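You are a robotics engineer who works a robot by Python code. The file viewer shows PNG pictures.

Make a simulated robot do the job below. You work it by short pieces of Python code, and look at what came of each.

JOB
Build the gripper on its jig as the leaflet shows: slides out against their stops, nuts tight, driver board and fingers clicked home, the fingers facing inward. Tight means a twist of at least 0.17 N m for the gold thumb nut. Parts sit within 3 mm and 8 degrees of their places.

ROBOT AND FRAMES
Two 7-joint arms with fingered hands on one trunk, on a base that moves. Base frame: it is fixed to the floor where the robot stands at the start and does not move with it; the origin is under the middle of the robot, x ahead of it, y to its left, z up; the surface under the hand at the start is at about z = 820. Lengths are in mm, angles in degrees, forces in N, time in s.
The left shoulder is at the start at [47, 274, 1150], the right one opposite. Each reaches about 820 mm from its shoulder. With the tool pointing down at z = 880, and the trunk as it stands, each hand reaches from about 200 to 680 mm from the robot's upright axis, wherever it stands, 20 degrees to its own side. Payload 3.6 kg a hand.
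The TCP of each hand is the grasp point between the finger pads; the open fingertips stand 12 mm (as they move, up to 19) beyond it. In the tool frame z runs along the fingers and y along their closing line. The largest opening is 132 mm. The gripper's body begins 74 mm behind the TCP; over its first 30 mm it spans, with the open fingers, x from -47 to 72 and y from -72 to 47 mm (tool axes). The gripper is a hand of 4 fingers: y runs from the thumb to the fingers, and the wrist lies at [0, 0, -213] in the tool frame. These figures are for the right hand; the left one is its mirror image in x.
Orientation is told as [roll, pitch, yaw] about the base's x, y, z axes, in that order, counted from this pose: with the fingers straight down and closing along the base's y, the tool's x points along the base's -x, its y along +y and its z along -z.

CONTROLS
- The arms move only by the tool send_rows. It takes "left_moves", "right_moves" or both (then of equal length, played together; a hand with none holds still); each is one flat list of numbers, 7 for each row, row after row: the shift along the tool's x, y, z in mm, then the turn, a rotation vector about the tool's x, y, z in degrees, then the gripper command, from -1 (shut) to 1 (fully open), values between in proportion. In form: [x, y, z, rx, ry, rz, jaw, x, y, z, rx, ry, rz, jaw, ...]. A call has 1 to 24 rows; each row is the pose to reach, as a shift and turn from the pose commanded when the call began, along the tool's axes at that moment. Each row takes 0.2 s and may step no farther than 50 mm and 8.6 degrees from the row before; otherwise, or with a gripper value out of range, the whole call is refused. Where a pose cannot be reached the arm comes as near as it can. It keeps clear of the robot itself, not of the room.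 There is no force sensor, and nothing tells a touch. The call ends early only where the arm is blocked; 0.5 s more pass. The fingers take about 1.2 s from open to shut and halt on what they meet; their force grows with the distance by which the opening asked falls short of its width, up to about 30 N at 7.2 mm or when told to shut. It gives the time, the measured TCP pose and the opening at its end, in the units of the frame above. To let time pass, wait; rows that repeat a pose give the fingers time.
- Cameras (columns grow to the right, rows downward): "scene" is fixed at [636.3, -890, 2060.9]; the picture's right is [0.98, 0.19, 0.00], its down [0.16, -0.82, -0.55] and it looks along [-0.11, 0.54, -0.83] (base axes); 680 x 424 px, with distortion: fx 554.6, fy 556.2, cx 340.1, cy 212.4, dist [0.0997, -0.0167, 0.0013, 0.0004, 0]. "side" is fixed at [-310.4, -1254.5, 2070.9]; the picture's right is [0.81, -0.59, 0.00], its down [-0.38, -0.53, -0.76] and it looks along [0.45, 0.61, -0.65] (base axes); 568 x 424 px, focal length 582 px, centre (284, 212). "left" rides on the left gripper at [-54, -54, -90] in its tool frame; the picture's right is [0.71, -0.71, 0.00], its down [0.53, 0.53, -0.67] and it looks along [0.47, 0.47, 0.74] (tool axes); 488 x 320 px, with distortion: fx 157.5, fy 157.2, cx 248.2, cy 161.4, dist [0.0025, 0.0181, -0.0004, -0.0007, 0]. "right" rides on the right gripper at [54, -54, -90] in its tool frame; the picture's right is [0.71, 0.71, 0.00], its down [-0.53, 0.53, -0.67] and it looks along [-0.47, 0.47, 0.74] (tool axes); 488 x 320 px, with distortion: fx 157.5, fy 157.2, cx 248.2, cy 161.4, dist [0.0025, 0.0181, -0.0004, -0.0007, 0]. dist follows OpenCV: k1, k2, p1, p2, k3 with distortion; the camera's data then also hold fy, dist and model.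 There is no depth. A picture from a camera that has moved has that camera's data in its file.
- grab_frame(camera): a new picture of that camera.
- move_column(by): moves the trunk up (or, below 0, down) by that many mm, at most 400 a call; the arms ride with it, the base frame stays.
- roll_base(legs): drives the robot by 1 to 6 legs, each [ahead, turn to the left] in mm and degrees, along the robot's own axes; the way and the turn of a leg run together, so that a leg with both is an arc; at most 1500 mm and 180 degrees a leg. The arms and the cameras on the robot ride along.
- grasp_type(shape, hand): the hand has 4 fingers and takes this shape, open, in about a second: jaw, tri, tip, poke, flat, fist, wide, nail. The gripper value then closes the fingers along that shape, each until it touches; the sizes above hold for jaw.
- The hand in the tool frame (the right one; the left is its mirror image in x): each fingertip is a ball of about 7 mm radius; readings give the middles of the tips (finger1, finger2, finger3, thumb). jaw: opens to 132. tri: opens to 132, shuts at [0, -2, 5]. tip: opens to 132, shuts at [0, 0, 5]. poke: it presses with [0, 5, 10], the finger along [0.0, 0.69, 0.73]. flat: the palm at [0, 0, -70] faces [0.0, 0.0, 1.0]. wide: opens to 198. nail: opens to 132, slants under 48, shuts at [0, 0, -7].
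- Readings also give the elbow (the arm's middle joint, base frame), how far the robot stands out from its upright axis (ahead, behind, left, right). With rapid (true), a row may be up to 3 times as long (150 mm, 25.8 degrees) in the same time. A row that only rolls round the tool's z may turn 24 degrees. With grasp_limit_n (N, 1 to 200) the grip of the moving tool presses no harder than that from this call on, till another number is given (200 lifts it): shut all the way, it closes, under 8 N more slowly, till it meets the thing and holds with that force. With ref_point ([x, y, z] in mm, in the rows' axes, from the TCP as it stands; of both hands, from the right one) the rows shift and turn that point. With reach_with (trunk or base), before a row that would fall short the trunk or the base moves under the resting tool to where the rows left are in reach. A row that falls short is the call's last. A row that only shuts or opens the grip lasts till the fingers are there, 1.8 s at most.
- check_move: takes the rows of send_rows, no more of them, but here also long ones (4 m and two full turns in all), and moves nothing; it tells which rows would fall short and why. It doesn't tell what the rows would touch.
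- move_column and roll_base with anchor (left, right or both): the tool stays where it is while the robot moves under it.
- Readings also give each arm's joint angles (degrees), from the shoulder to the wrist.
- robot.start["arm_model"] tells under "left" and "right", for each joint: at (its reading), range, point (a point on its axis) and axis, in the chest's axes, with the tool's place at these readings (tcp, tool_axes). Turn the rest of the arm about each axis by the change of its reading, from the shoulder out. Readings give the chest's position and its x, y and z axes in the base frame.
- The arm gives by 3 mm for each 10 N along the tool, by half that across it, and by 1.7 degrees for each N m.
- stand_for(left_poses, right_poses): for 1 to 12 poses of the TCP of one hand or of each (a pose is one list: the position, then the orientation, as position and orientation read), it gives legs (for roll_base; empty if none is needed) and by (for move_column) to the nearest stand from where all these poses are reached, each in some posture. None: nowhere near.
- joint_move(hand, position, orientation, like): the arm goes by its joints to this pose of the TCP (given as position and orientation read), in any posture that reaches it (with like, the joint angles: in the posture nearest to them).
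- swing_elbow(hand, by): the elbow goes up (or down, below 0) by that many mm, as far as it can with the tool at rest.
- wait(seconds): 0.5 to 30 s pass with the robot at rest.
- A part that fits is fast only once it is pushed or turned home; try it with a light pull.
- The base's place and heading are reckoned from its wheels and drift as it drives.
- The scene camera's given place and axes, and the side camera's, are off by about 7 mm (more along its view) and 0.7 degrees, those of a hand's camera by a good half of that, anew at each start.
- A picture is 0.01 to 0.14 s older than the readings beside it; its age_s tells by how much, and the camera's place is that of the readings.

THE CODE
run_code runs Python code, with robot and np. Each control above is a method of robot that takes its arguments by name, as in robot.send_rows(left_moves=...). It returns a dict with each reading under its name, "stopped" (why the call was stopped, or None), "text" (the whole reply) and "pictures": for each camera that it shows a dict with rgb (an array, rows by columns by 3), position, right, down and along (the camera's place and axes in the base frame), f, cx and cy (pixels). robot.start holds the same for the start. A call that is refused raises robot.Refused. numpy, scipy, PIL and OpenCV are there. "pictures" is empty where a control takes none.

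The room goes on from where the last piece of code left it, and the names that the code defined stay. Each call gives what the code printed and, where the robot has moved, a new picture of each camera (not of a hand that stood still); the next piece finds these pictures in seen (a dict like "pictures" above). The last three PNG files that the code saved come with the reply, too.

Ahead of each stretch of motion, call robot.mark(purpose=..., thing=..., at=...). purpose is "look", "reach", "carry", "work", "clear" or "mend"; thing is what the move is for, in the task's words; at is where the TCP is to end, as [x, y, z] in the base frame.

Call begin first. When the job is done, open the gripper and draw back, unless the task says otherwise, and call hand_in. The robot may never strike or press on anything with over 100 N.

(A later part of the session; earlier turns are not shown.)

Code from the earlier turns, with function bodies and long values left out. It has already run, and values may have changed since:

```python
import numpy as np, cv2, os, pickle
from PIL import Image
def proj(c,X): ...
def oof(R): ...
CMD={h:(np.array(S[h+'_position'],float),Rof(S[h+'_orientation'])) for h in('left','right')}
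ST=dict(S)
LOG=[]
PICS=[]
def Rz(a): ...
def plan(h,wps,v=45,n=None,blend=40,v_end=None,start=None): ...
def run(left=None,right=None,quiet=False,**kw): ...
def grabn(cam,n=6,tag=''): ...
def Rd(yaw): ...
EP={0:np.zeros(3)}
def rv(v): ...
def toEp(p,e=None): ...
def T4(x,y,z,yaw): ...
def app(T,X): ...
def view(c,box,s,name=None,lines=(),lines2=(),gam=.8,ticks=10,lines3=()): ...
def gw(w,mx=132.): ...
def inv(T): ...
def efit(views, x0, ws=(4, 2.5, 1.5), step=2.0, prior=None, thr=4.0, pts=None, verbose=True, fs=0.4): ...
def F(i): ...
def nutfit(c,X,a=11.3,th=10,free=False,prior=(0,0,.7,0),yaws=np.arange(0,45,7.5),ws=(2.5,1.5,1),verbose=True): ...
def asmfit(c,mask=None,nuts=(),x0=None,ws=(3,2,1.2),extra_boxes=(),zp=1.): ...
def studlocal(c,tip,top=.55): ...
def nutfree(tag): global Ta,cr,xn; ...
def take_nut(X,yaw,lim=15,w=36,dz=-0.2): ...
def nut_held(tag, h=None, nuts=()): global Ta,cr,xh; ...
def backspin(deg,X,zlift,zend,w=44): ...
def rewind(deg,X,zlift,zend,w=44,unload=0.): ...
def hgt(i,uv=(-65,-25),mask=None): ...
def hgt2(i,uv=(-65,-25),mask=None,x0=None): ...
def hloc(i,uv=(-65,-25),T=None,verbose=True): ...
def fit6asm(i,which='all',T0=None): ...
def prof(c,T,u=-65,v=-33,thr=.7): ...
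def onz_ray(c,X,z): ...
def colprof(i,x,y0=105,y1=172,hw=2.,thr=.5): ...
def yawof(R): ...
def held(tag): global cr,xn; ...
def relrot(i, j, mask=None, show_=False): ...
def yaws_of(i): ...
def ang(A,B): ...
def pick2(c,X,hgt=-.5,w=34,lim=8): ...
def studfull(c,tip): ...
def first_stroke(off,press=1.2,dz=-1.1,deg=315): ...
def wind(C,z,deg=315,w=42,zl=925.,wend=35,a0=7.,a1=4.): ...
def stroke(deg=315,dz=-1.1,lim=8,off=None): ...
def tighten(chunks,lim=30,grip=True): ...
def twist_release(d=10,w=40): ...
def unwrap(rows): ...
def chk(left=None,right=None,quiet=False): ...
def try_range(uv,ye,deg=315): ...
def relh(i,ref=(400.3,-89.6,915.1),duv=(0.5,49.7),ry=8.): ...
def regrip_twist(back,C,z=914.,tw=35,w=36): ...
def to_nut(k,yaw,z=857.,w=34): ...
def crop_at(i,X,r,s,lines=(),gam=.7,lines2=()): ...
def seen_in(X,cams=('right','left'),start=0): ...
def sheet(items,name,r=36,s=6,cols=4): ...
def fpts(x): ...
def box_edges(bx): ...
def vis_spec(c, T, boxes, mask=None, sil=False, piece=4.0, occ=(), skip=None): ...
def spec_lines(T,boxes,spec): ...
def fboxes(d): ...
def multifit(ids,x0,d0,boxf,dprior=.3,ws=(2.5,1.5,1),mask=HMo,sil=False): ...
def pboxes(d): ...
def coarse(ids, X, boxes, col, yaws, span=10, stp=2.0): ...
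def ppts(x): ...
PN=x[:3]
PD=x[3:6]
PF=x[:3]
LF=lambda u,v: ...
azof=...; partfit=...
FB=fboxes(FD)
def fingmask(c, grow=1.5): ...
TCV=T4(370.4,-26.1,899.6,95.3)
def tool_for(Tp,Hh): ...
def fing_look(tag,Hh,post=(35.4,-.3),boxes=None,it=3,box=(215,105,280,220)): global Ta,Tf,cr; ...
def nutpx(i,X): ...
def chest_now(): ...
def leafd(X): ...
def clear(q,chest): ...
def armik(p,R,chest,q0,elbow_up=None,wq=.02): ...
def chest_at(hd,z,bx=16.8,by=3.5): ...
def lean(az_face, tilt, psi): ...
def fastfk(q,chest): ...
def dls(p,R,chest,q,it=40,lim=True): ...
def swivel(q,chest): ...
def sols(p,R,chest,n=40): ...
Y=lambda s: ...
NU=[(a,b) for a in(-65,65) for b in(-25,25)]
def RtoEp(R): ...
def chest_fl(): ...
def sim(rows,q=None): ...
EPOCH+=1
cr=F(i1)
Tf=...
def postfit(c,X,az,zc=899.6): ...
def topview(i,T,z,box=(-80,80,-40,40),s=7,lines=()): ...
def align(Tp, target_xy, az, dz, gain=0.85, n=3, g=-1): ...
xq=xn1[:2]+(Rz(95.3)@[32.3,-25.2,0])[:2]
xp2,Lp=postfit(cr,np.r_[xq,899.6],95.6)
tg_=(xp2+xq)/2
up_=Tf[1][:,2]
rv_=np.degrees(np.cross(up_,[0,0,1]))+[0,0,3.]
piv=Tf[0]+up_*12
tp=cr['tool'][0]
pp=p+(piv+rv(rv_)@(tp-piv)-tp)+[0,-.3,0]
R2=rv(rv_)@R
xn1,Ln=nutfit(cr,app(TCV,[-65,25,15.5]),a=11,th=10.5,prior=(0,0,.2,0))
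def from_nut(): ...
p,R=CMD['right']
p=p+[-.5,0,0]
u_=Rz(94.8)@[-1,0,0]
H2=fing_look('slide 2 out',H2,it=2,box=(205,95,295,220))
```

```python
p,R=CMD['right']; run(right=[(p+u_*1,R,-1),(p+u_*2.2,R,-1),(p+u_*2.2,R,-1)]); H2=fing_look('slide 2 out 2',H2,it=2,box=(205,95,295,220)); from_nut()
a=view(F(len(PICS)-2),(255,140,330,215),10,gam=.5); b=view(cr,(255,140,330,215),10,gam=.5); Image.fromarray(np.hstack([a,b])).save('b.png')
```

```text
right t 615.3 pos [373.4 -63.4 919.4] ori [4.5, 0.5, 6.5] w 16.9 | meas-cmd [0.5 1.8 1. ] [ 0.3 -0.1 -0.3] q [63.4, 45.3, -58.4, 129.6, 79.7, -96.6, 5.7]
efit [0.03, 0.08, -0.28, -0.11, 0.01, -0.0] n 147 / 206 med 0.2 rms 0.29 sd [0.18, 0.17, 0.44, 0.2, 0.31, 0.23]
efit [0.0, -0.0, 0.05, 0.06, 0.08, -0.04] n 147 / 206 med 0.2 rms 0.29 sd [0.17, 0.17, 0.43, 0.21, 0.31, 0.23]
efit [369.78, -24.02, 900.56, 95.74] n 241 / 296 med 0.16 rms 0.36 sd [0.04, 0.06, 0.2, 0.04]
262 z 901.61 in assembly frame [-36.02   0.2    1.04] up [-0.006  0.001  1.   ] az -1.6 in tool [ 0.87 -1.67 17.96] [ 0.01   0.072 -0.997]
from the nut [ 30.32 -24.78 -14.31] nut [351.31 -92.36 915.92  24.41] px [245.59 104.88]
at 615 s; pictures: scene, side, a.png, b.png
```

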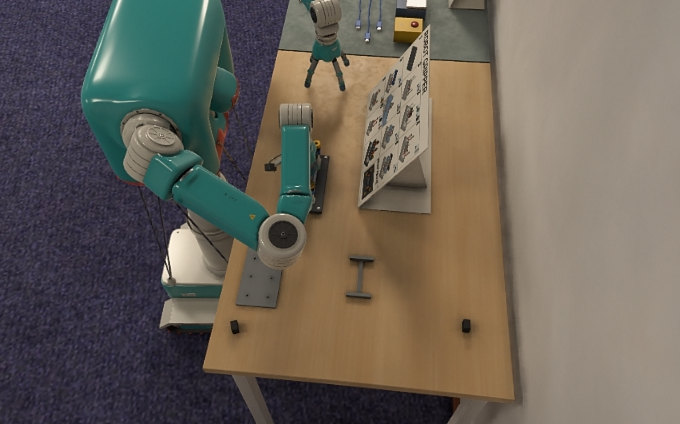

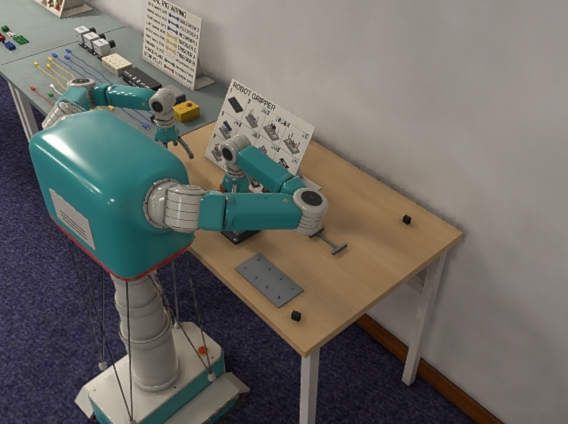

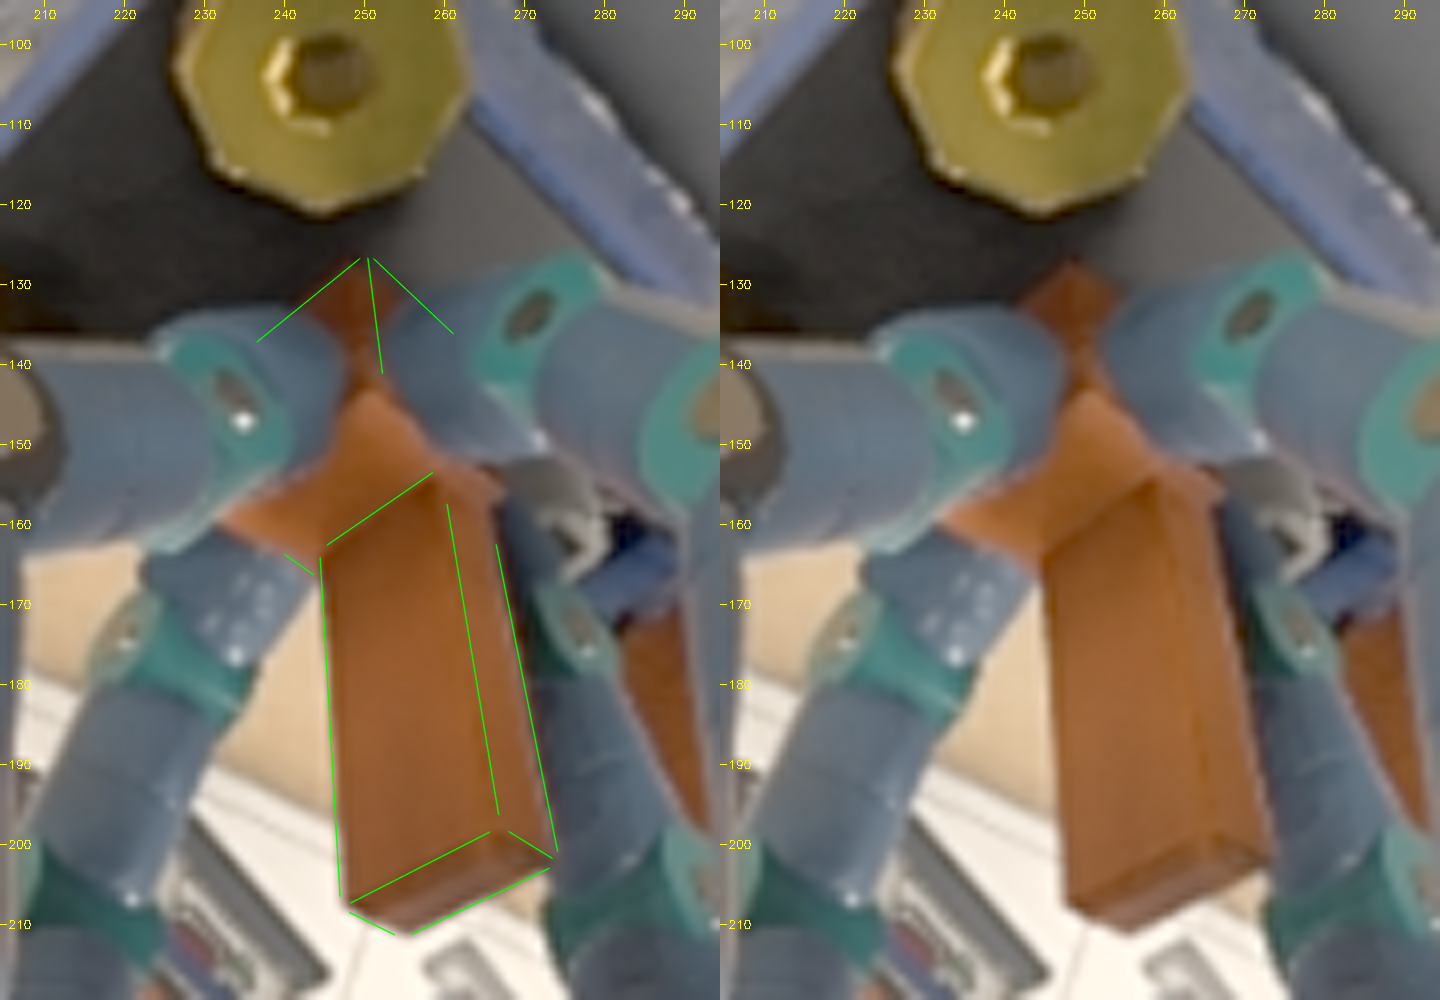

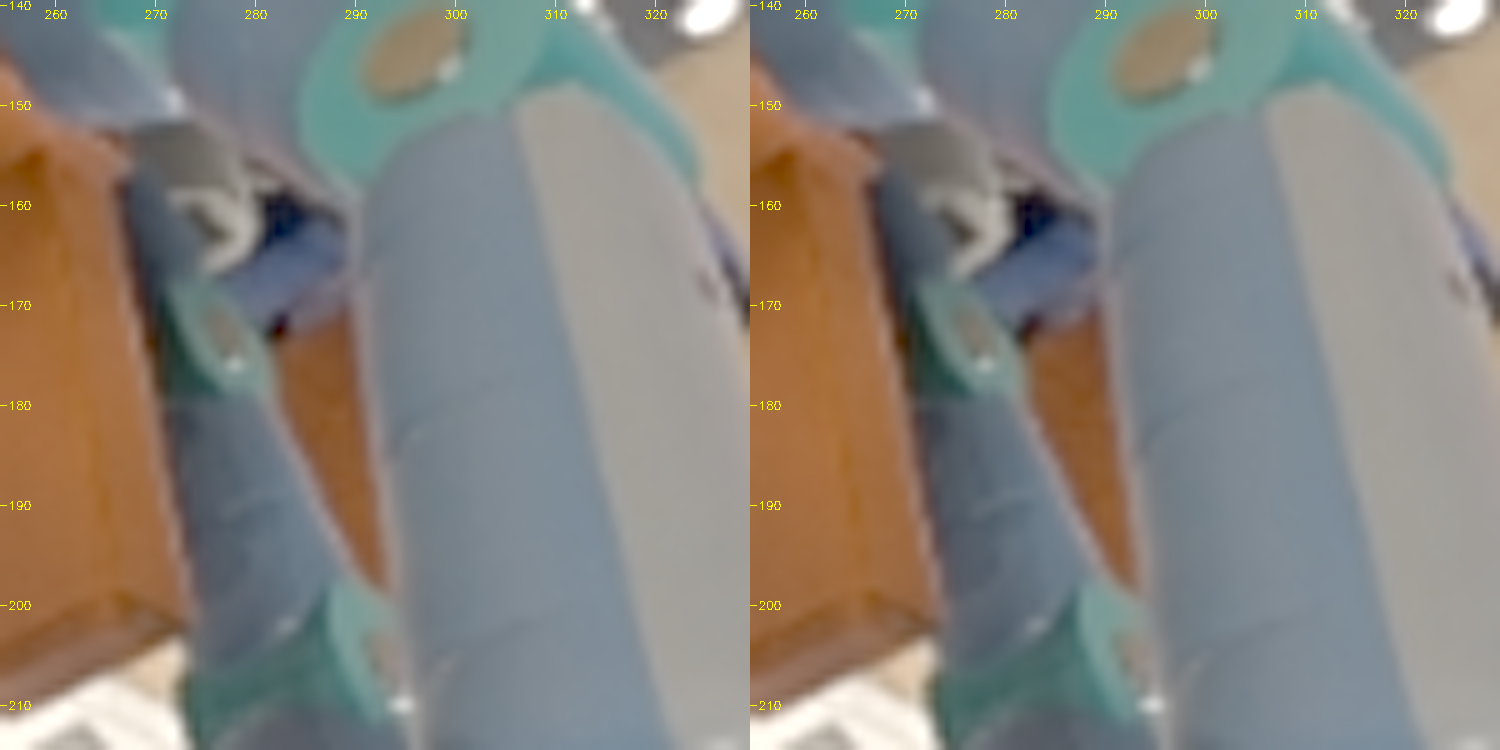

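```python
import inspect
robot.mark(purpose='work',thing='second finger (light pull to try the click)',at=[373.4,-63.4,921])
p,R=CMD['right']; pN=p-u_*1.5+[0,0,1.0]
run(right=[(pN,R,-1),(pN+[0,0,1.8],R,-1),(pN+[0,0,3.6],R,-1)])
H2b=fing_look('pullB',H2); from_nut()
```

```text
right t 616.1 pos [373.8 -63.7 920.6] ori [4.2, 0.5, 6.5] w 16.8 | meas-cmd [ 1.  -0.  -2.4] [ 0.  -0.2 -0.3] q [63.7, 45.1, -58.5, 129.7, 79.8, -97.1, 6.2]
efit [0.15, -0.07, 0.54, 0.03, 0.08, -0.83] n 146 / 206 med 0.18 rms 0.3 sd [0.17, 0.18, 0.44, 0.2, 0.29, 0.22]
efit [0.01, 0.03, -0.02, -0.03, 0.02, -0.01] n 142 / 202 med 0.19 rms 0.3 sd [0.19, 0.18, 0.46, 0.21, 0.29, 0.22]
efit [-0.1, -0.09, 0.14, 0.07, -0.01, 0.08] n 140 / 202 med 0.18 rms 0.28 sd [0.19, 0.18, 0.46, 0.21, 0.29, 0.22]
efit [370.08, -24.09, 900.53, 95.72] n 250 / 286 med 0.12 rms 0.36 sd [0.04, 0.06, 0.19, 0.04]
263 z 902.7 in assembly frame [-36.27   0.56   2.17] up [-0.001  0.014  1.   ] az -1.0 in tool [ 0.83 -1.81 17.88] [ 0.023  0.073 -0.997]
from the nut [ 30.18 -24.51 -13.74] nut [351.52 -92.55 916.43  23.77] px [245.04 104.65]
at 616 s; pictures: scene, side, a.png
```

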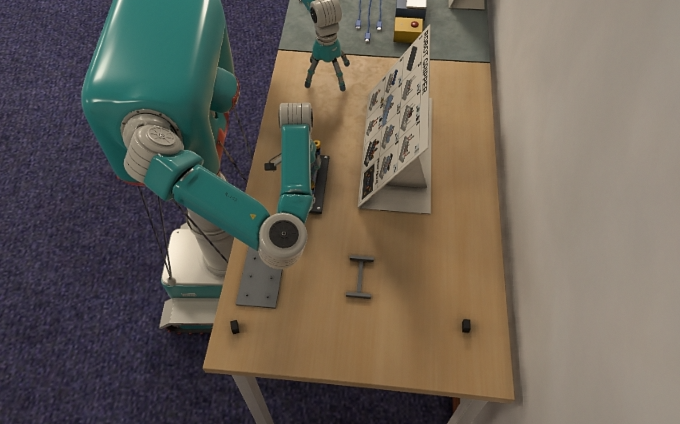

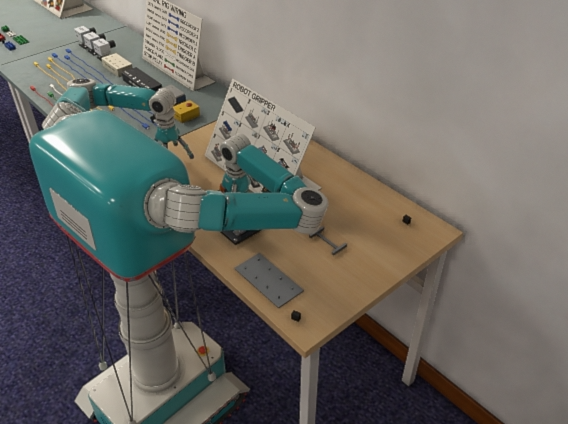

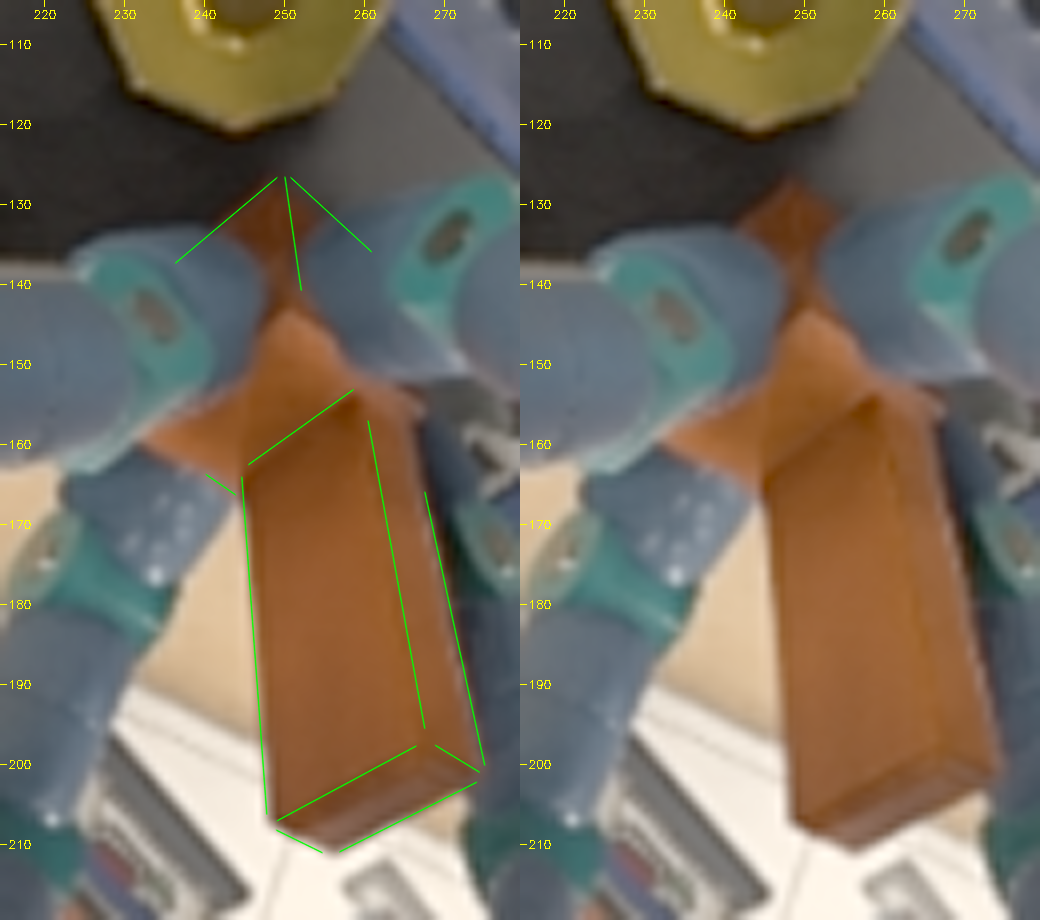

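```python
for r in LOG[-22:]:
    print(r.get('t'),r.get('right_position'),r.get('right_orientation'),r.get('right_grip_width'))
for i in range(len(PICS)-16,len(PICS)):
    c=F(i)
    print(i,PICS[i].get('tag'),np.round(c['tool'][0],1) if 'tool' in c else None)
```

```text
572.5 [368.3, 7.4, 918.4] [2.3, 1.2, -85.5] 25.4
573.7 [369.0, 7.5, 916.9] [3.0, 1.4, -85.4] 25.9
574.7 [369.6, 8.8, 919.0] [2.5, 1.1, -85.6] 25.7
575.7 [368.9, 8.4, 920.0] [2.5, 1.2, -85.5] 25.6
577.6 [368.1, 8.2, 916.6] [2.5, 1.2, -85.6] 39.6
581.6 [620.9, -223.6, 1038.6] [22.1, 0.1, 23.0] 49.7
583.6 [618.4, -225.9, 932.5] [21.9, 0.0, 22.9] 49.7
590.3 [621.8, -217.5, 932.4] [22.1, -0.3, 23.7] 49.7
592.7 [778.7, -11.5, 896.2] [16.1, 0.0, 24.0] 53.1
594.1 [775.8, -10.0, 837.8] [16.0, 0.0, 23.6] 35.1
595.6 [777.0, -13.2, 839.6] [16.0, 0.0, 23.6] 17.1
599.1 [562.4, -196.4, 968.2] [9.5, 1.4, 5.0] 17.1
602.3 [563.3, -199.2, 965.4] [9.5, 1.3, 4.7] 18.1
604.6 [419.5, -397.1, 965.9] [9.4, 1.4, -21.9] 17.4
607.9 [374.7, -67.3, 941.7] [10.0, 0.5, 3.6] 18.1
609.0 [370.7, -60.5, 937.2] [7.5, 1.0, 3.5] 18.0
610.5 [373.7, -61.8, 925.3] [7.6, 1.0, 3.5] 17.2
612.1 [374.4, -59.9, 920.1] [4.5, 0.8, 6.7] 16.8
613.3 [374.2, -60.0, 919.8] [4.6, 0.2, 6.7] 16.7
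614.5 [373.3, -63.0, 919.4] [4.4, 0.5, 6.4] 16.9
615.3 [373.4, -63.4, 919.4] [4.5, 0.5, 6.5] 16.9
616.1 [373.8, -63.7, 920.6] [4.2, 0.5, 6.5] 16.8
248 before turn [ 618.6 -225.5  933.1]
249 after turn [ 618.6 -224.8  932.4]
250 far finger hover [777.9 -21.5 896.4]
251 far finger ready [775.5 -20.2 837.9]
252 far finger gripped [775.4 -22.9 840.5]
253 before turn back [ 560.  -203.8  968.2]
254 after turn back [ 560.2 -206.1  966.1]
255 after turn back [ 422.8 -393.7  966.4]
256 finger 2 over post [374.5 -63.7 941.5]
257 finger 2 over post 2 [371.3 -57.2 936.5]
258 finger 2 entering [373.7 -57.6 926. ]
259 finger 2 lowered [374.5 -57.  919.9]
260 finger 2 pressed [374.4 -56.9 919.5]
261 slide 2 out [373.5 -59.4 919.1]
262 slide 2 out 2 [374.2 -59.5 919.6]
263 pullB [374.1 -59.6 920.7]
at 616 s; pictures: none, as the robot has not moved
```

```python
robot.mark(purpose='clear',thing='second finger',at=[373.4,-63.4,920])
p,R=CMD['right']; pq=pN+[.3,-.3,0.4]
run(right=[(pq,R,-1),(pq,R,gw(40))])
cr=grabn('right',8,'finger B released'); cr=F(len(PICS)-1); m=fingmask(cr,grow=0.); 
for k in range(3): Tf,L=partfit(cr,Tf,FB,mask=m,dof=6,prior=np.array([0,0,0,.2,.1,.1]),ws=(3,2,1.2))
Ta,La=asmfit(cr,nuts=NU)
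print('in assembly frame',app(inv(Ta),Tf[0]).round(2),'up',(Ta[1].T@Tf[1][:,2]).round(3),'az',round(azof(Tf)-azof(Ta),1)); from_nut()
view(cr,(160,40,340,240),5,name='a.png',lines=L,lines2=La,gam=.6)
print(PD,PN,PF,pboxes(PD)); print(robot.start['arm_model']['right'])
```

```text
right t 617.3 pos [373.9 -64.6 919.4] ori [4.1, 0.6, 6.6] w 42.0 | meas-cmd [ 0.8 -0.6 -0.4] [-0.1 -0.1 -0.2] q [63.5, 45.2, -58.6, 129.5, 79.7, -96.9, 5.7]
efit [0.77, -0.02, 2.43, -0.92, 1.35, -0.16] n 266 / 312 med 0.21 rms 0.32 sd [0.09, 0.11, 0.37, 0.18, 0.23, 0.15]
efit [-0.01, 0.0, 0.01, -0.0, 0.03, -0.0] n 264 / 312 med 0.23 rms 0.31 sd [0.09, 0.11, 0.38, 0.18, 0.23, 0.15]
efit [0.04, 0.03, -0.14, 0.01, 0.06, -0.06] n 264 / 312 med 0.23 rms 0.3 sd [0.09, 0.11, 0.37, 0.18, 0.22, 0.15]
efit [369.98, -24.22, 900.39, 95.69] n 232 / 296 med 0.16 rms 0.43 sd [0.05, 0.07, 0.23, 0.05]
in assembly frame [-36.22  -0.37   1.4 ] up [-0.026  0.021  0.999] az 1.3
from the nut [ 30.1  -25.02 -13.9 ] nut [351.81 -92.51 915.69  24.7 ] px [245.77 107.17]
[ 7.22693121 11.42743595 23.22129112] [ 304.56442352 -462.11390313   25.32426287] [ 823.51752064 -359.29981637    6.13696029] [([np.float64(-7.226931206715733), np.float64(-11.427435946864483), 0], [np.float64(7.226931206715733), np.float64(11.427435946864483), np.float64(23.221291116999364)])]
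{'at': [82.33, 81.7, -37.8, 116.49, 118.5, -115.23, -27.07], 'range': [[-66.0, 170.0], [-23.0, 147.0], [-147.0, 147.0], [2.0, 144.0], [-164.0, 164.0], [-115.0, 115.0], [-172.0, 172.0]], 'point': [[19.0, -214.5, 1.5], [38.9, -277.4, 18.1], [78.8, -359.7, 38.0], [190.9, -538.3, 101.9], [246.9, -481.0, 156.0], [324.2, -323.3, 242.6], [326.3, -323.3, 187.7]], 'axis': [[-0.0003, -0.9553, 0.2956], [-0.1327, -0.2929, -0.9469], [0.4263, -0.8793, 0.2123], [-0.6257, -0.1171, 0.7712], [0.3946, 0.8053, 0.4424], [0.8899, -0.4549, 0.0342], [0.0388, 0.0006, -0.9993]], 'slides': [False, False, False, False, False, False, False], 'tcp': [332.4, -323.2, 29.9], 'tool_axes': [[-0.9993, -0.0003, -0.0388], [-0.0003, 1.0, 0.0006], [0.0388, 0.0006, -0.9993]]}
at 617 s; pictures: scene, right, side, a.png
```

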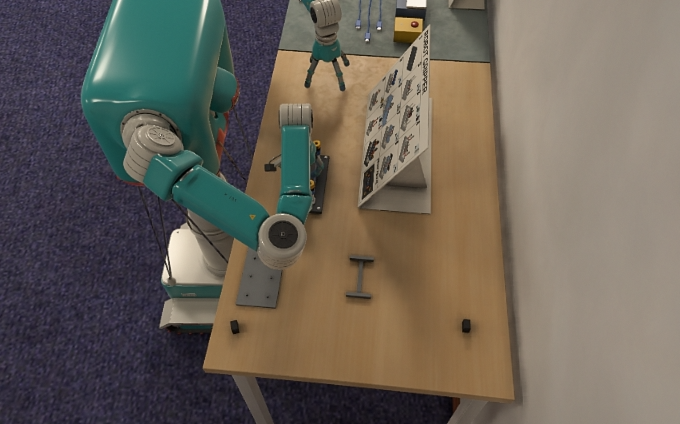

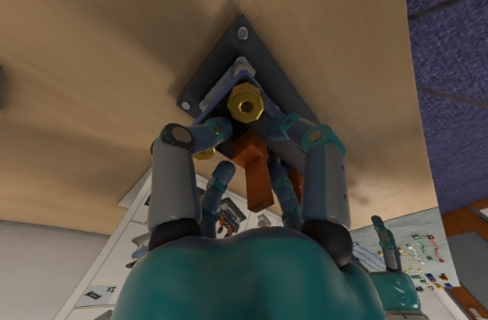

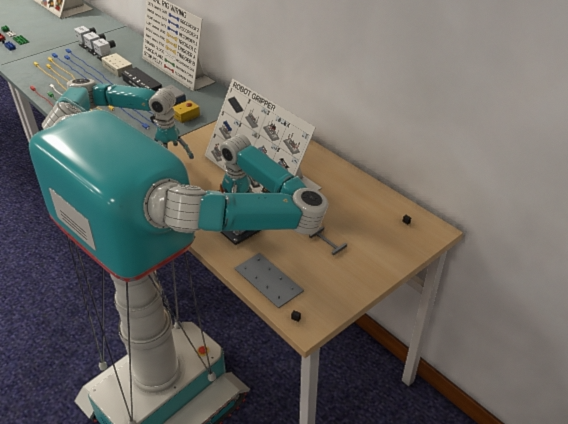

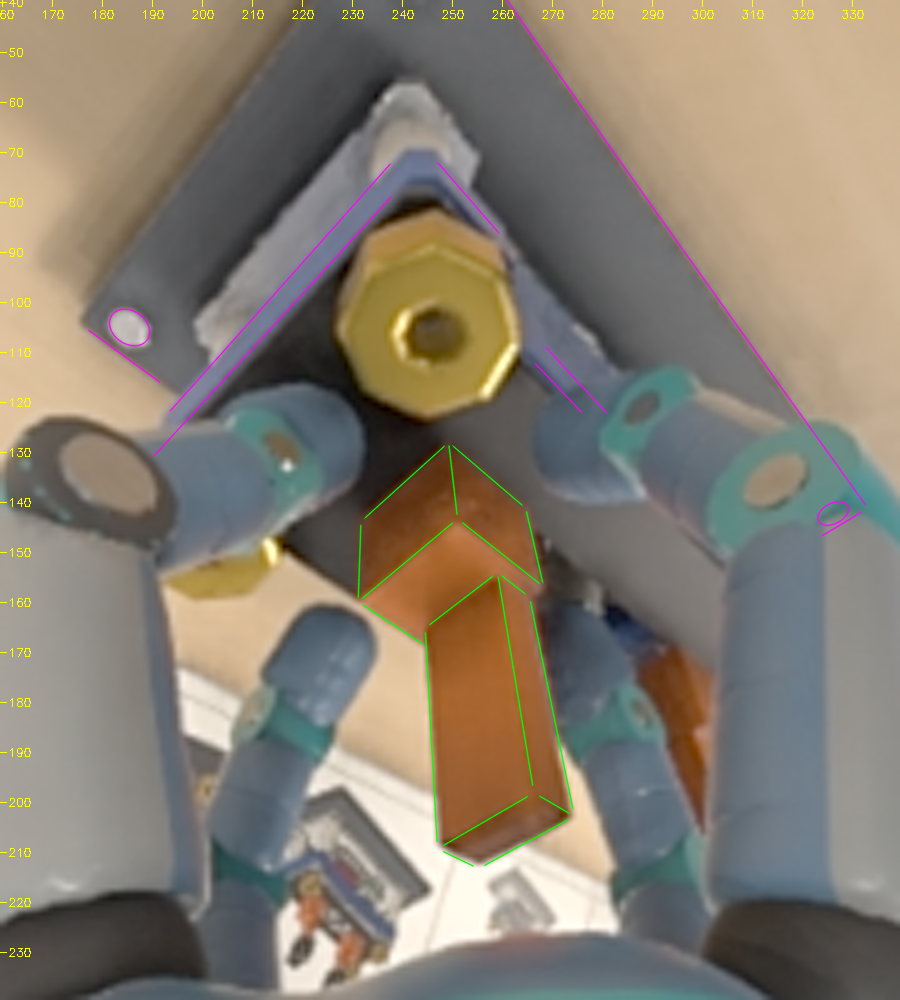

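```python
p,R=CMD['right']
Rpn=RtoEp(Rd(PN[2]-90)); hov=toEp([PN[0],PN[1],884])
wps=[(np.r_[p[:2],992],R,gw(42)),(np.array([425,-190,992.]),RtoEp(Rd(-15)),gw(42)),(np.array([400,-350,935.]),RtoEp(Rd(-48)),gw(42)),(hov,Rpn,gw(42))]
rows=plan('right',wps,v=45,blend=25); print(len(rows)); chk(right=rows)
for r in rows: print(r[0].round(0),np.round(oof(r[1]),0))
chk(right=[(hov+[0,0,-42],Rpn,gw(36))])
```

```text
14
every row is in reach
[373. -64. 938.] [4. 1. 7.]
[373. -64. 973.] [4. 1. 7.]
[387. -97. 992.] [3. 1. 1.]
[ 404. -138.  992.] [ 2.  0. -6.]
[ 420. -179.  991.] [  0.   0. -14.]
[ 421. -219.  982.] [  0.   0. -21.]
[ 415. -257.  968.] [  0.   0. -29.]
[ 409. -295.  955.] [  0.   0. -37.]
[ 403. -332.  941.] [  0.   0. -45.]
[ 383. -369.  926.] [  0.   0. -51.]
[ 356. -401.  912.] [  0.   0. -56.]
[ 328. -433.  898.] [  0.   0. -61.]
[ 310. -454.  889.] [  0.   0. -64.]
[ 301. -465.  884.] [  0.   0. -65.]
right hand would fall short: row 1 (row 1: joint 4, 6 at its end (1 is at the shoulder); short by 264.0 mm and 45.0 degrees; another posture of the arm reaches the last pose; with reach_with the robot looks for a place from which the rows are in reach)
at 617 s; pictures: scene, side
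```

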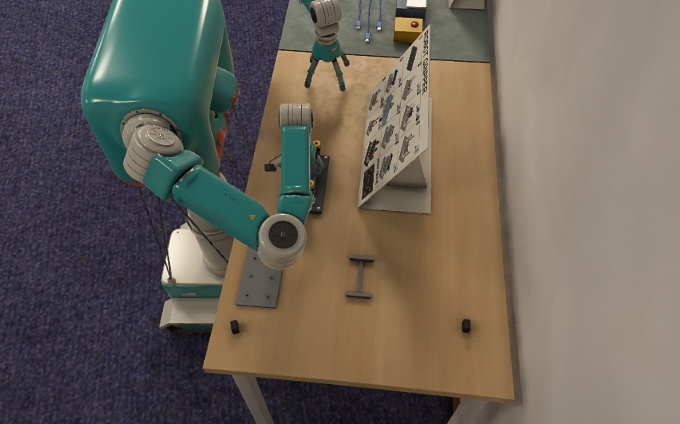

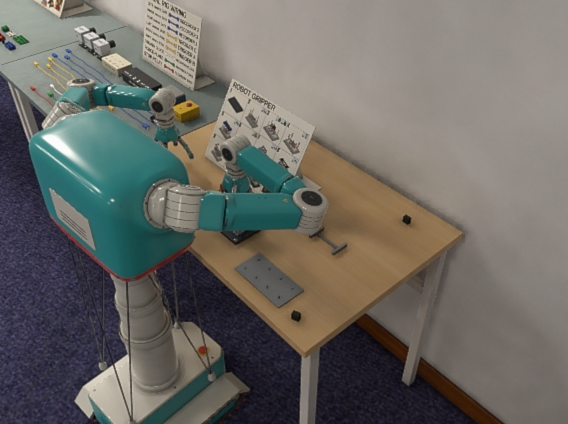

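```python
p,R=CMD['right']
r1=[(np.r_[p[:2],936],R,gw(42)),(np.r_[p[:2],968],R,gw(42)),(np.r_[p[:2]+[1,-2],992],R,gw(42))]
wps=[(np.array([425,-190,995.]),RtoEp(Rd(-15)),gw(42)),(np.array([400,-350,935.]),RtoEp(Rd(-48)),gw(42)),(hov,Rpn,gw(42))]
rows=r1+plan('right',wps,v=45,blend=30,start=r1[-1]); t=chk(right=rows+[(hov+[0,0,-42],Rpn,gw(36))]); print(len(rows))
if 'every row' in t:
    robot.mark(purpose='reach',thing='near pad',at=[float(PN[0]),float(PN[1]),884])
    run(right=rows)
    cr=grabn('right',8,'near pad hover'); cr=F(len(PICS)-1); m=fingmask(cr,grow=1.); PB=pboxes(PD)
    Tp=T4(PN[0],PN[1],821,PN[2]); L0=spec_lines(Tp,PB,vis_spec(cr,Tp,PB,m))
    q=proj(cr,[Tp[0]+[0,0,12]])[0]; view(cr,(q[0]-45,q[1]-40,q[0]+45,q[1]+40),10,name='a.png',lines=L0,gam=.5)
```

```text
every row is in reach
16
right t 621.1 pos [ 300.5 -464.1  882. ] ori [0.4, 0.0, -65.1] w 42.8 | meas-cmd [-0.1  0.7 -2. ] [ 0.2 -0.4  0.1] q [22.2, 129.0, -68.8, 135.7, 92.9, -34.8, 4.8]
at 621 s; pictures: scene, right, side, a.png
```

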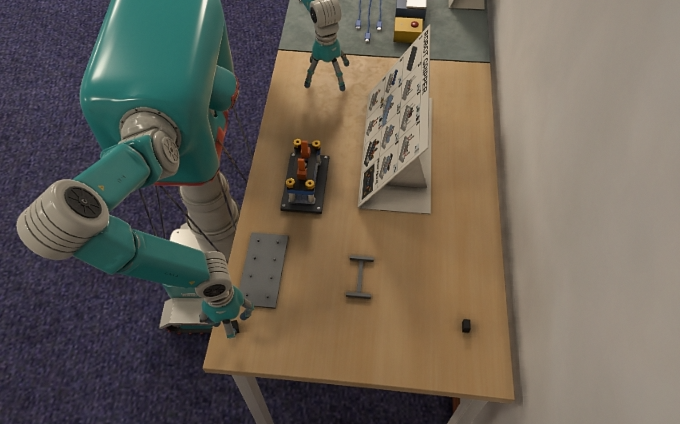

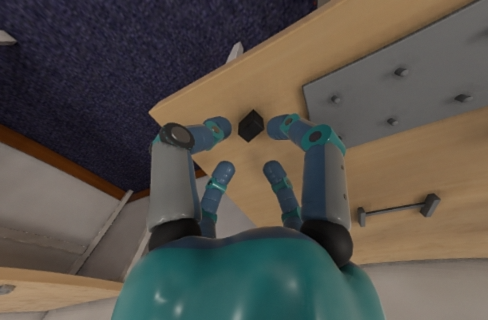

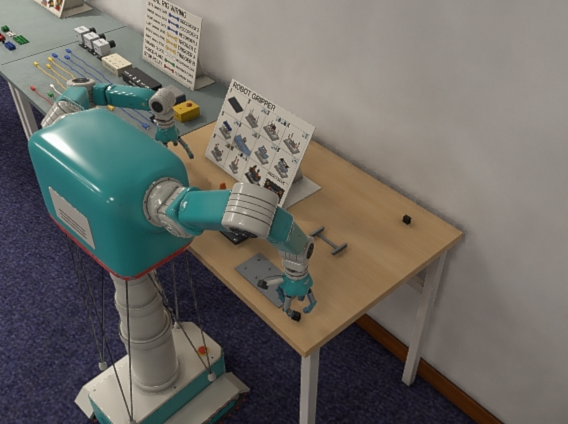

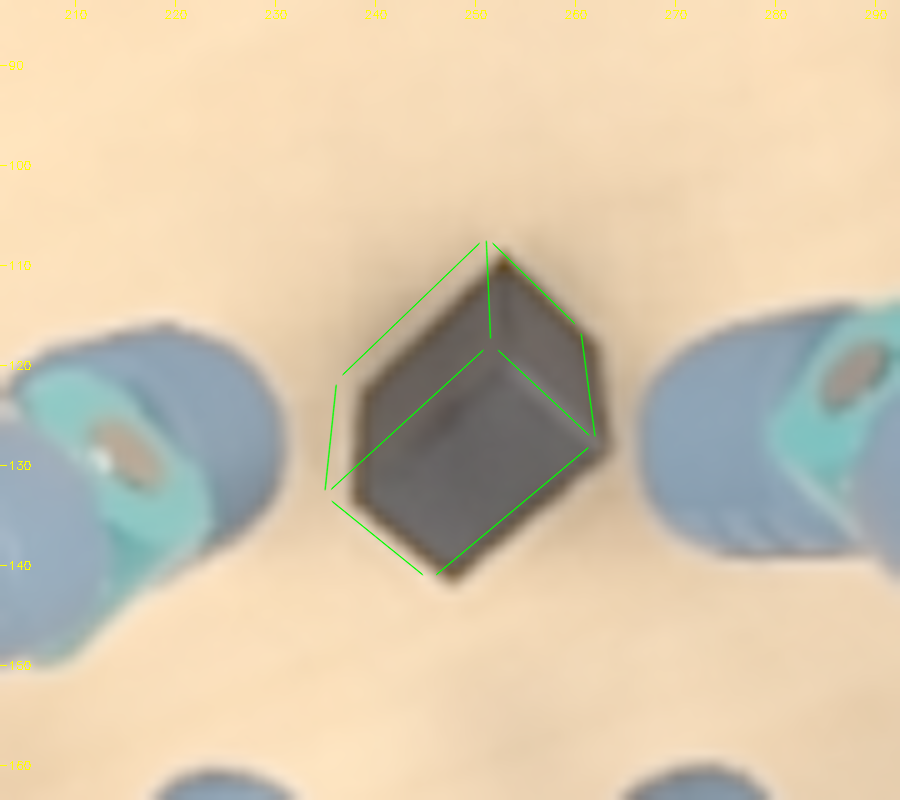

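```python
Tp=T4(PN[0],PN[1],821,PN[2])
Tp=(Tp[0]+[1.5,1.0,0],Tp[1])
for k in range(2): Tp,L=partfit(cr,Tp,PB,mask=m,dof=3)
sp=vis_spec(cr,Tp,PB,m)
def fpad(x): return spec_lines(T4(x[0],x[1],821,x[2]),pboxes(x[3:6]),sp)
x=efit([(cr,fpad)],np.r_[Tp[0][:2],azof(Tp),PD],ws=(2.5,1.5,1),step=1.)
print(x.round(2)); xN=x.copy()
view(cr,(q[0]-45,q[1]-40,q[0]+45,q[1]+40),10,name='a.png',lines=fpad(x),gam=.4)
print(cr['tool'][0],oof(cr['tool'][1]), ST['right_fingertips'])
```

```text
efit [0.34, 0.58, -0.46] n 119 / 156 med 0.12 rms 0.22 sd [0.08, 0.06, 0.56]
efit [0.02, -0.01, 0.17] n 118 / 156 med 0.13 rms 0.21 sd [0.08, 0.06, 0.56]
efit [306.67, -460.61, 24.98, 7.27, 11.34, 22.47] n 117 / 156 med 0.03 rms 0.13 sd [0.15, 0.08, 0.58, 0.09, 0.07, 0.35]
[ 306.67 -460.61   24.98    7.27   11.34   22.47]
[ 304.4588762  -461.58333723  882.08901615] [ 3.65037841e-01 -3.41144263e-02 -6.46437082e+01] [[27.8, 0.6, 5.4], [0.0, 27.1, 5.3], [-27.9, -0.9, 5.1], [0.4, -28.1, 5.2]]
at 621 s; pictures: a.png
```

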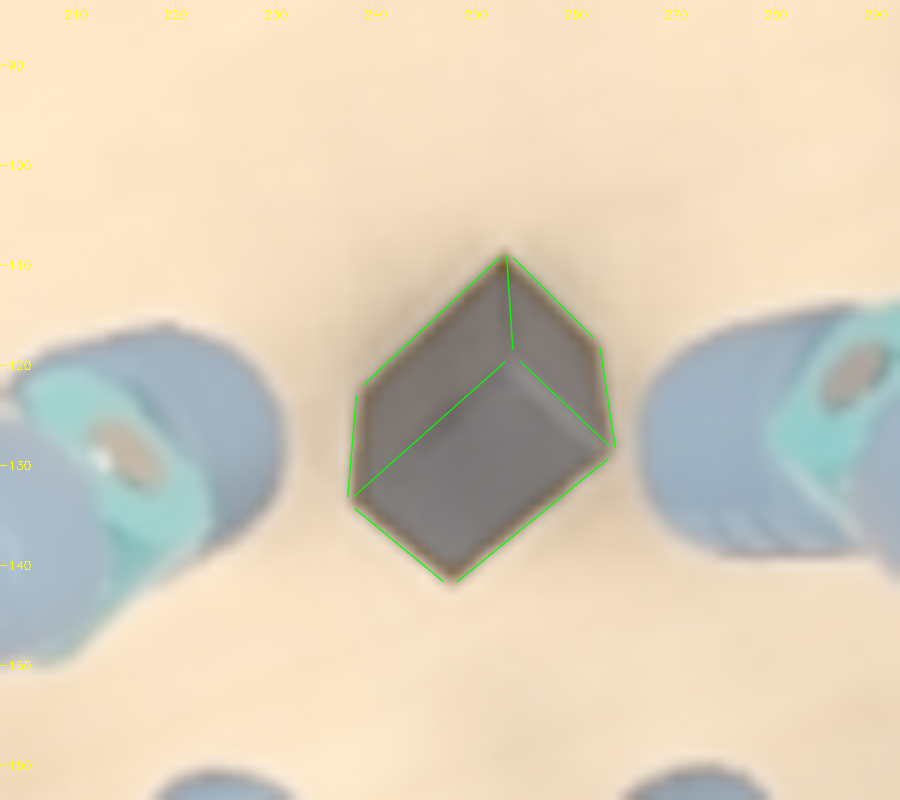

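```python
PD2=np.array([7.2,11.3,22.4]); PB=pboxes(PD2)
p,R=CMD['right']; d=Rz(-EP[EPOCH][2])@(np.r_[xN[:2],842.6]-cr['tool'][0]); print(d)
robot.mark(purpose='reach',thing='near pad',at=[306.7,-460.6,842.6])
dd=d*[.85,.85,1]
run(right=[(p+dd*[.7,.7,.35],R,gw(39)),(p+dd*[1,1,.8],R,gw(36)),(p+dd,R,gw(36))])
def pad_look(tag,T0,dof=3,box=None,prior=None,it=2,grow=0.5):
    global cr,Tp
    cr=grabn('right',8,tag); cr=F(len(PICS)-1); m=fingmask(cr,grow=grow); tp,tR=cr['tool']
    Tp=T0 if not callable(T0) else T0(tp,tR)
    for k in range(it): Tp,L=partfit(cr,Tp,PB,mask=m,dof=dof,prior=prior,ws=(3,2,1.2))
    box=box or (205,100,295,200)
    a=view(cr,box,7,lines=L,gam=.4); b=view(cr,box,7,gam=.4); Image.fromarray(np.hstack([a,b])).save('a.png')
    print(len(PICS)-1,'pad',Tp[0].round(2),'az',round(azof(Tp),1),'up',Tp[1][:,2].round(3),'tcp',tp.round(2),'in tool',(tR.T@(Tp[0]-tp)).round(2),(tR.T@Tp[1][:,2]).round(3))
    return tR.T@(Tp[0]-tp),tR.T@Tp[1]
_=pad_look('near pad ready',T4(*xN[:2],821,xN[2]),dof=4,prior=np.array([0,0,0,.5]))
```

```text
[  2.21778839   0.95172982 -39.48901615]
right t 622.3 pos [ 302.1 -462.3  843.4] ori [0.3, 0.0, -65.1] w 36.6 | meas-cmd [-0.4  1.7 -1.1] [ 0.1 -0.3  0.1] q [19.1, 121.3, -69.3, 133.0, 82.1, -33.9, 13.4]
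efit [-0.64, 1.15, 1.02, 1.91] n 129 / 156 med 0.08 rms 0.21 sd [0.21, 0.08, 0.33, 0.28]
efit [-0.11, 0.05, 0.0, 0.14] n 125 / 152 med 0.07 rms 0.16 sd [0.2, 0.08, 0.34, 0.27]
266 pad [ 305.92 -459.41  823.06] az 26.0 up [0. 0. 1.] tcp [ 306.47 -460.11  843.23] in tool [ 0.87 -0.29 20.17] [-0.     0.004 -1.   ]
at 622 s; pictures: scene, right, side, a.png
```

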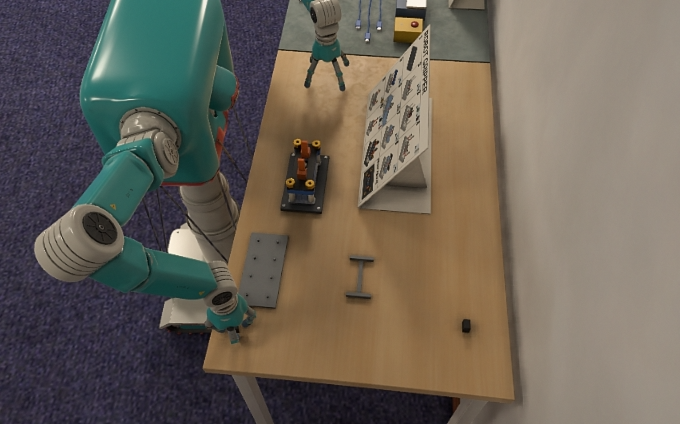

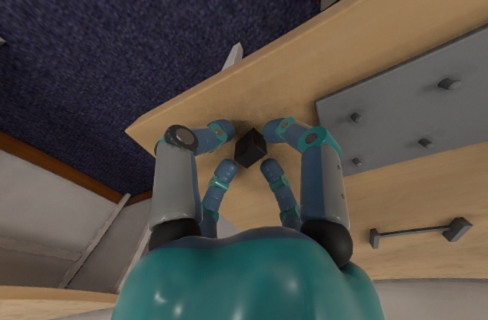

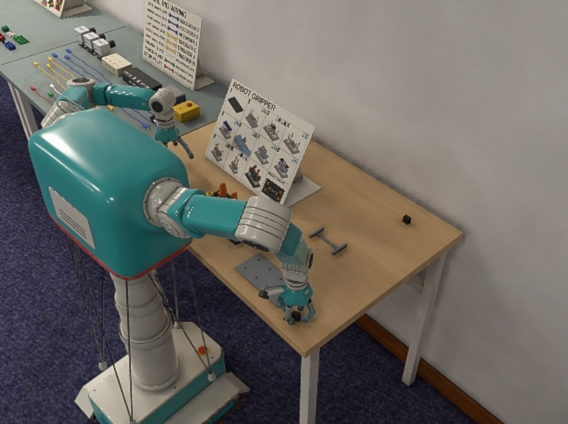

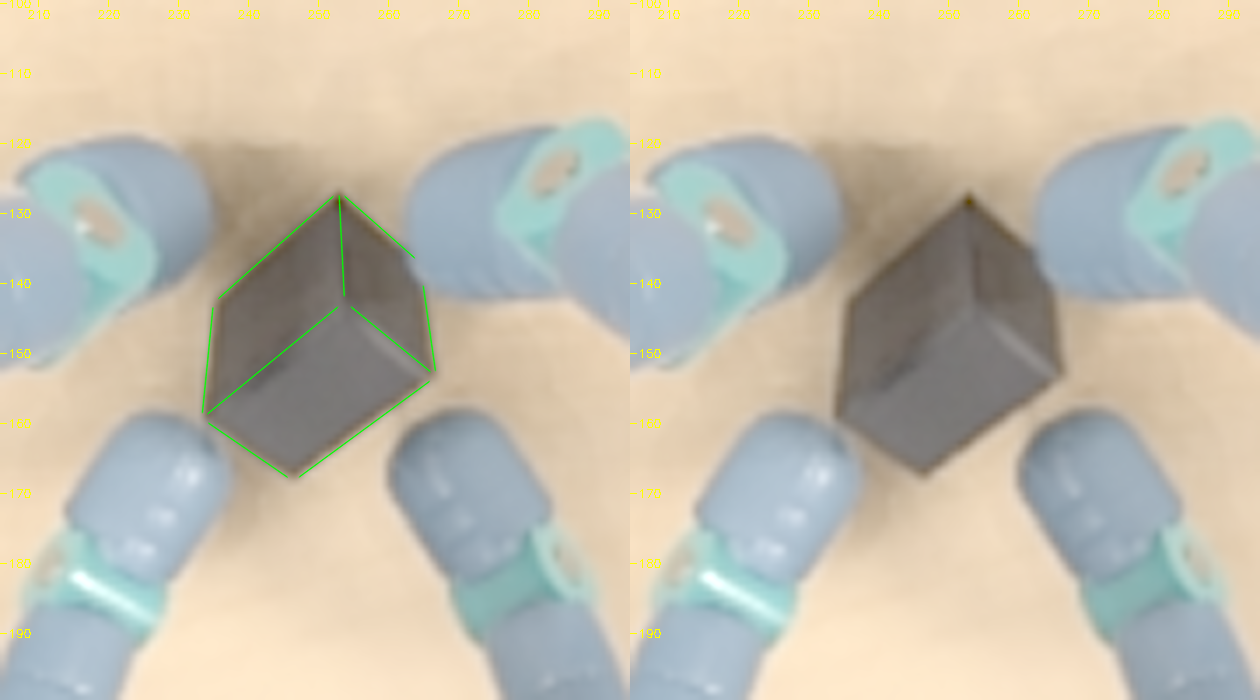

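```python
p,R=CMD['right']; robot.mark(purpose='reach',thing='near pad',at=[306.5,-460.1,843])
run(right=[(p,R,-1)],grasp_limit_n=8)
HP=pad_look('near pad gripped',Tp,dof=6,prior=np.array([0,0,0,.4,.2,.2]),it=3); print(ST['right_fingertips'])
```

```text
right t 623.8 pos [ 302.6 -462.1  843.9] ori [0.4, 0.0, -65.1] w 12.8 | meas-cmd [ 0.1  1.9 -0.6] [ 0.2 -0.4  0.1] q [19.2, 121.4, -69.3, 133.1, 82.2, -34.0, 13.3]
efit [-0.2, -0.47, -3.93, 0.77, -2.75, -0.92] n 61 / 72 med 0.15 rms 0.36 sd [0.38, 0.24, 0.58, 0.54, 0.57, 0.75]
efit [-0.4, 0.08, -0.2, 0.96, -1.06, -1.64] n 57 / 68 med 0.14 rms 0.35 sd [0.38, 0.23, 0.58, 0.57, 0.64, 0.77]
efit [-0.14, 0.04, -0.16, 0.26, -0.14, -0.26] n 53 / 64 med 0.15 rms 0.35 sd [0.36, 0.23, 0.62, 0.53, 0.66, 0.76]
267 pad [ 305.18 -459.77  825.04] az 21.7 up [-0.049  0.069  0.996] tcp [ 306.98 -459.93  843.72] in tool [ 0.93 -1.66 18.67] [ 0.083 -0.009 -0.997]
[[16.8, 0.0, 4.7], [-0.3, 13.2, 5.3], [-16.0, 0.0, 5.3], [0.0, -11.7, 6.1]]
at 624 s; pictures: scene, right, side, a.png
```

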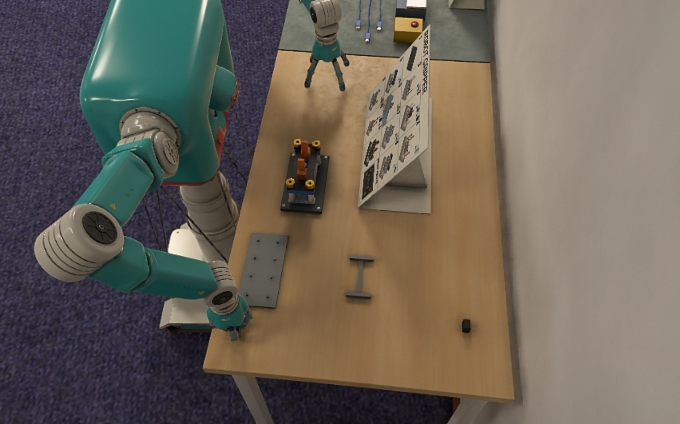

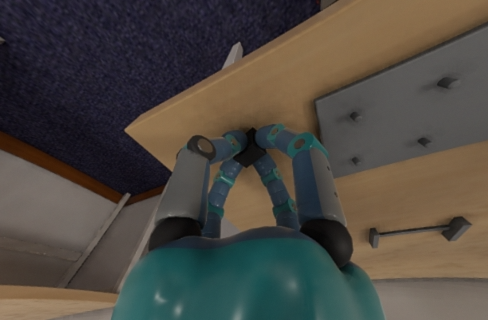

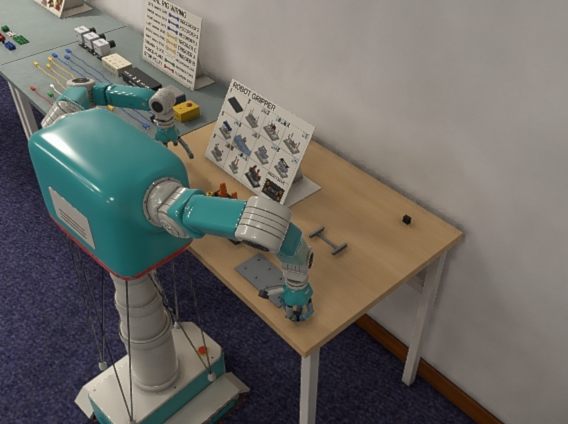

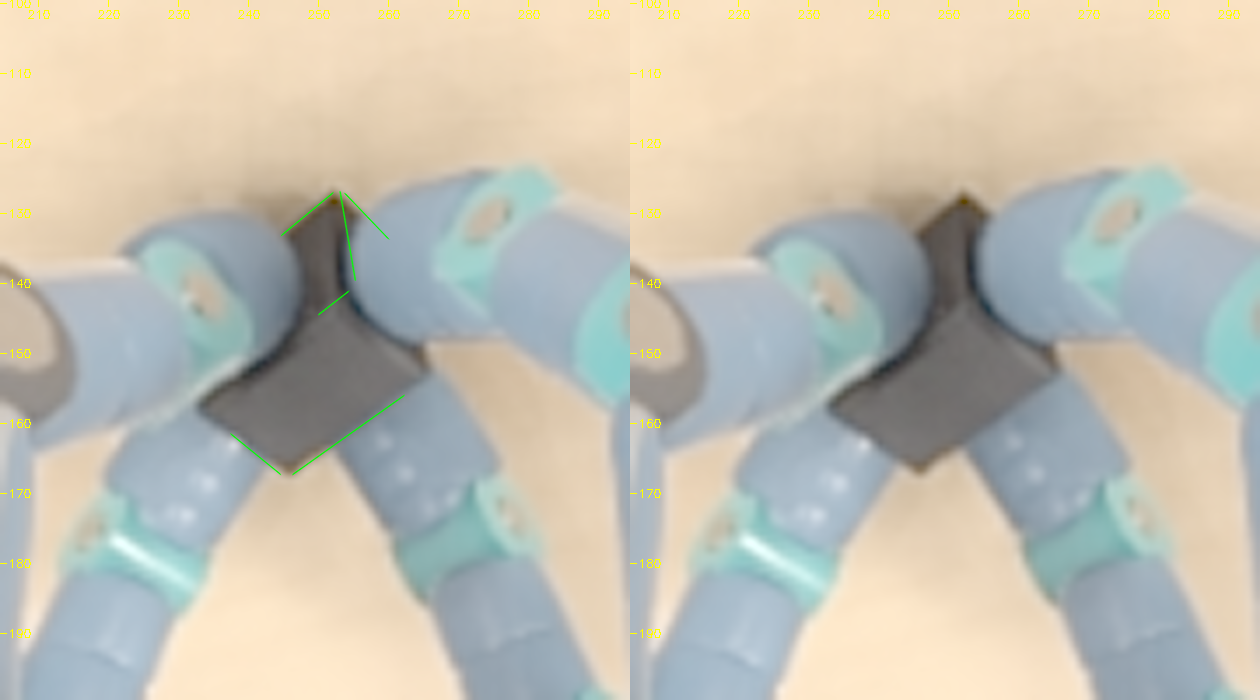

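```python
def padlines(T,c):
    a,b,h=PD2; o=app(inv(T),np.array(c['position'])); sx,sy=np.sign(o[0]),np.sign(o[1])
    S=[[(-sx*a,-sy*(b-1),h),(-sx*a,sy*(b-1),h)],[(-sx*(a-1),-sy*b,h),(sx*(a-1),-sy*b,h)],
       [(sx*a,sy*(b-.7),0),(sx*a,sy*(b-5.5),0)],[(sx*(a-.7),sy*b,0),(sx*(a-3),sy*b,0)],
       [(sx*a,-sy*(b-.8),h),(sx*a,-sy*(b-3.5),h)],[(-sx*a,sy*b,h-.8),(-sx*a,sy*b,h-3.2)]]
    return S
def padfit(c,T0,prior=(0,0,.1,1.,.15,.15),use=range(6)):
    S=padlines(T0,c); S=[np.array(S[i],float) for i in use]
    def TT(x):
        C=app(T0,[0,0,16.]); R=rv([x[4],x[5],0])@Rz(x[2])@T0[1]; return (C+[x[0],x[1],x[3]]-R@[0,0,16.],R)
    f=lambda x:[app(TT(x),s) for s in S]
    x=efit([(c,f)],np.zeros(6),ws=(2,1.3,1),step=.5,prior=np.array(prior)); return TT(x),f(x)
c0=F(266); c1=F(267)
T0=(np.array([305.92,-459.41,823.06]),Rz(26.0))
Ta_,_=padfit(c0,T0); H0=(c0['tool'][1].T@(T0[0]-c0['tool'][0]),c0['tool'][1].T@T0[1])
T1=(c1['tool'][0]+c1['tool'][1]@H0[0],c1['tool'][1]@H0[1]); Tb_,L=padfit(c1,T1)
for c,T in((c0,Ta_),(c1,Tb_)):
    tp,tR=c['tool']; print((tR.T@(T[0]-tp)).round(2),(tR.T@T[1][:,2]).round(3),(tR.T@T[1][:,0]).round(3))
HP=(tR.T@(Tb_[0]-tp),tR.T@Tb_[1])
view(c1,(215,110,285,180),12,name='a.png',lines=L,gam=.4)
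TfB=Tf; bB=app(TfB,[5.85,0,60.6]); print('blade B top',bB,azof(TfB), app(TCV,[-29.6,0,61.9]))
```

```text
efit [0.1, -0.01, -0.79, -0.12, -0.71, 0.25] n 89 / 91 med 0.02 rms 0.07 sd [0.27, 0.11, 0.81, 0.3, 0.85, 0.67]
efit [-0.23, -0.32, -0.81, -0.43, -0.6, 0.42] n 89 / 91 med 0.09 rms 0.1 sd [0.32, 0.13, 0.83, 0.37, 0.9, 0.7]
[ 0.67 -0.35 20.29] [ 0.009  0.014 -1.   ] [-0.003  1.     0.014]
[ 0.57 -0.81 20.59] [ 0.006  0.016 -1.   ] [-0.004  1.     0.015]
blade B top [372.1258536  -56.11151545 962.5019344 ] 97.03139457636868 [373.13416939 -55.57345107 961.5       ]
at 624 s; pictures: a.png
```

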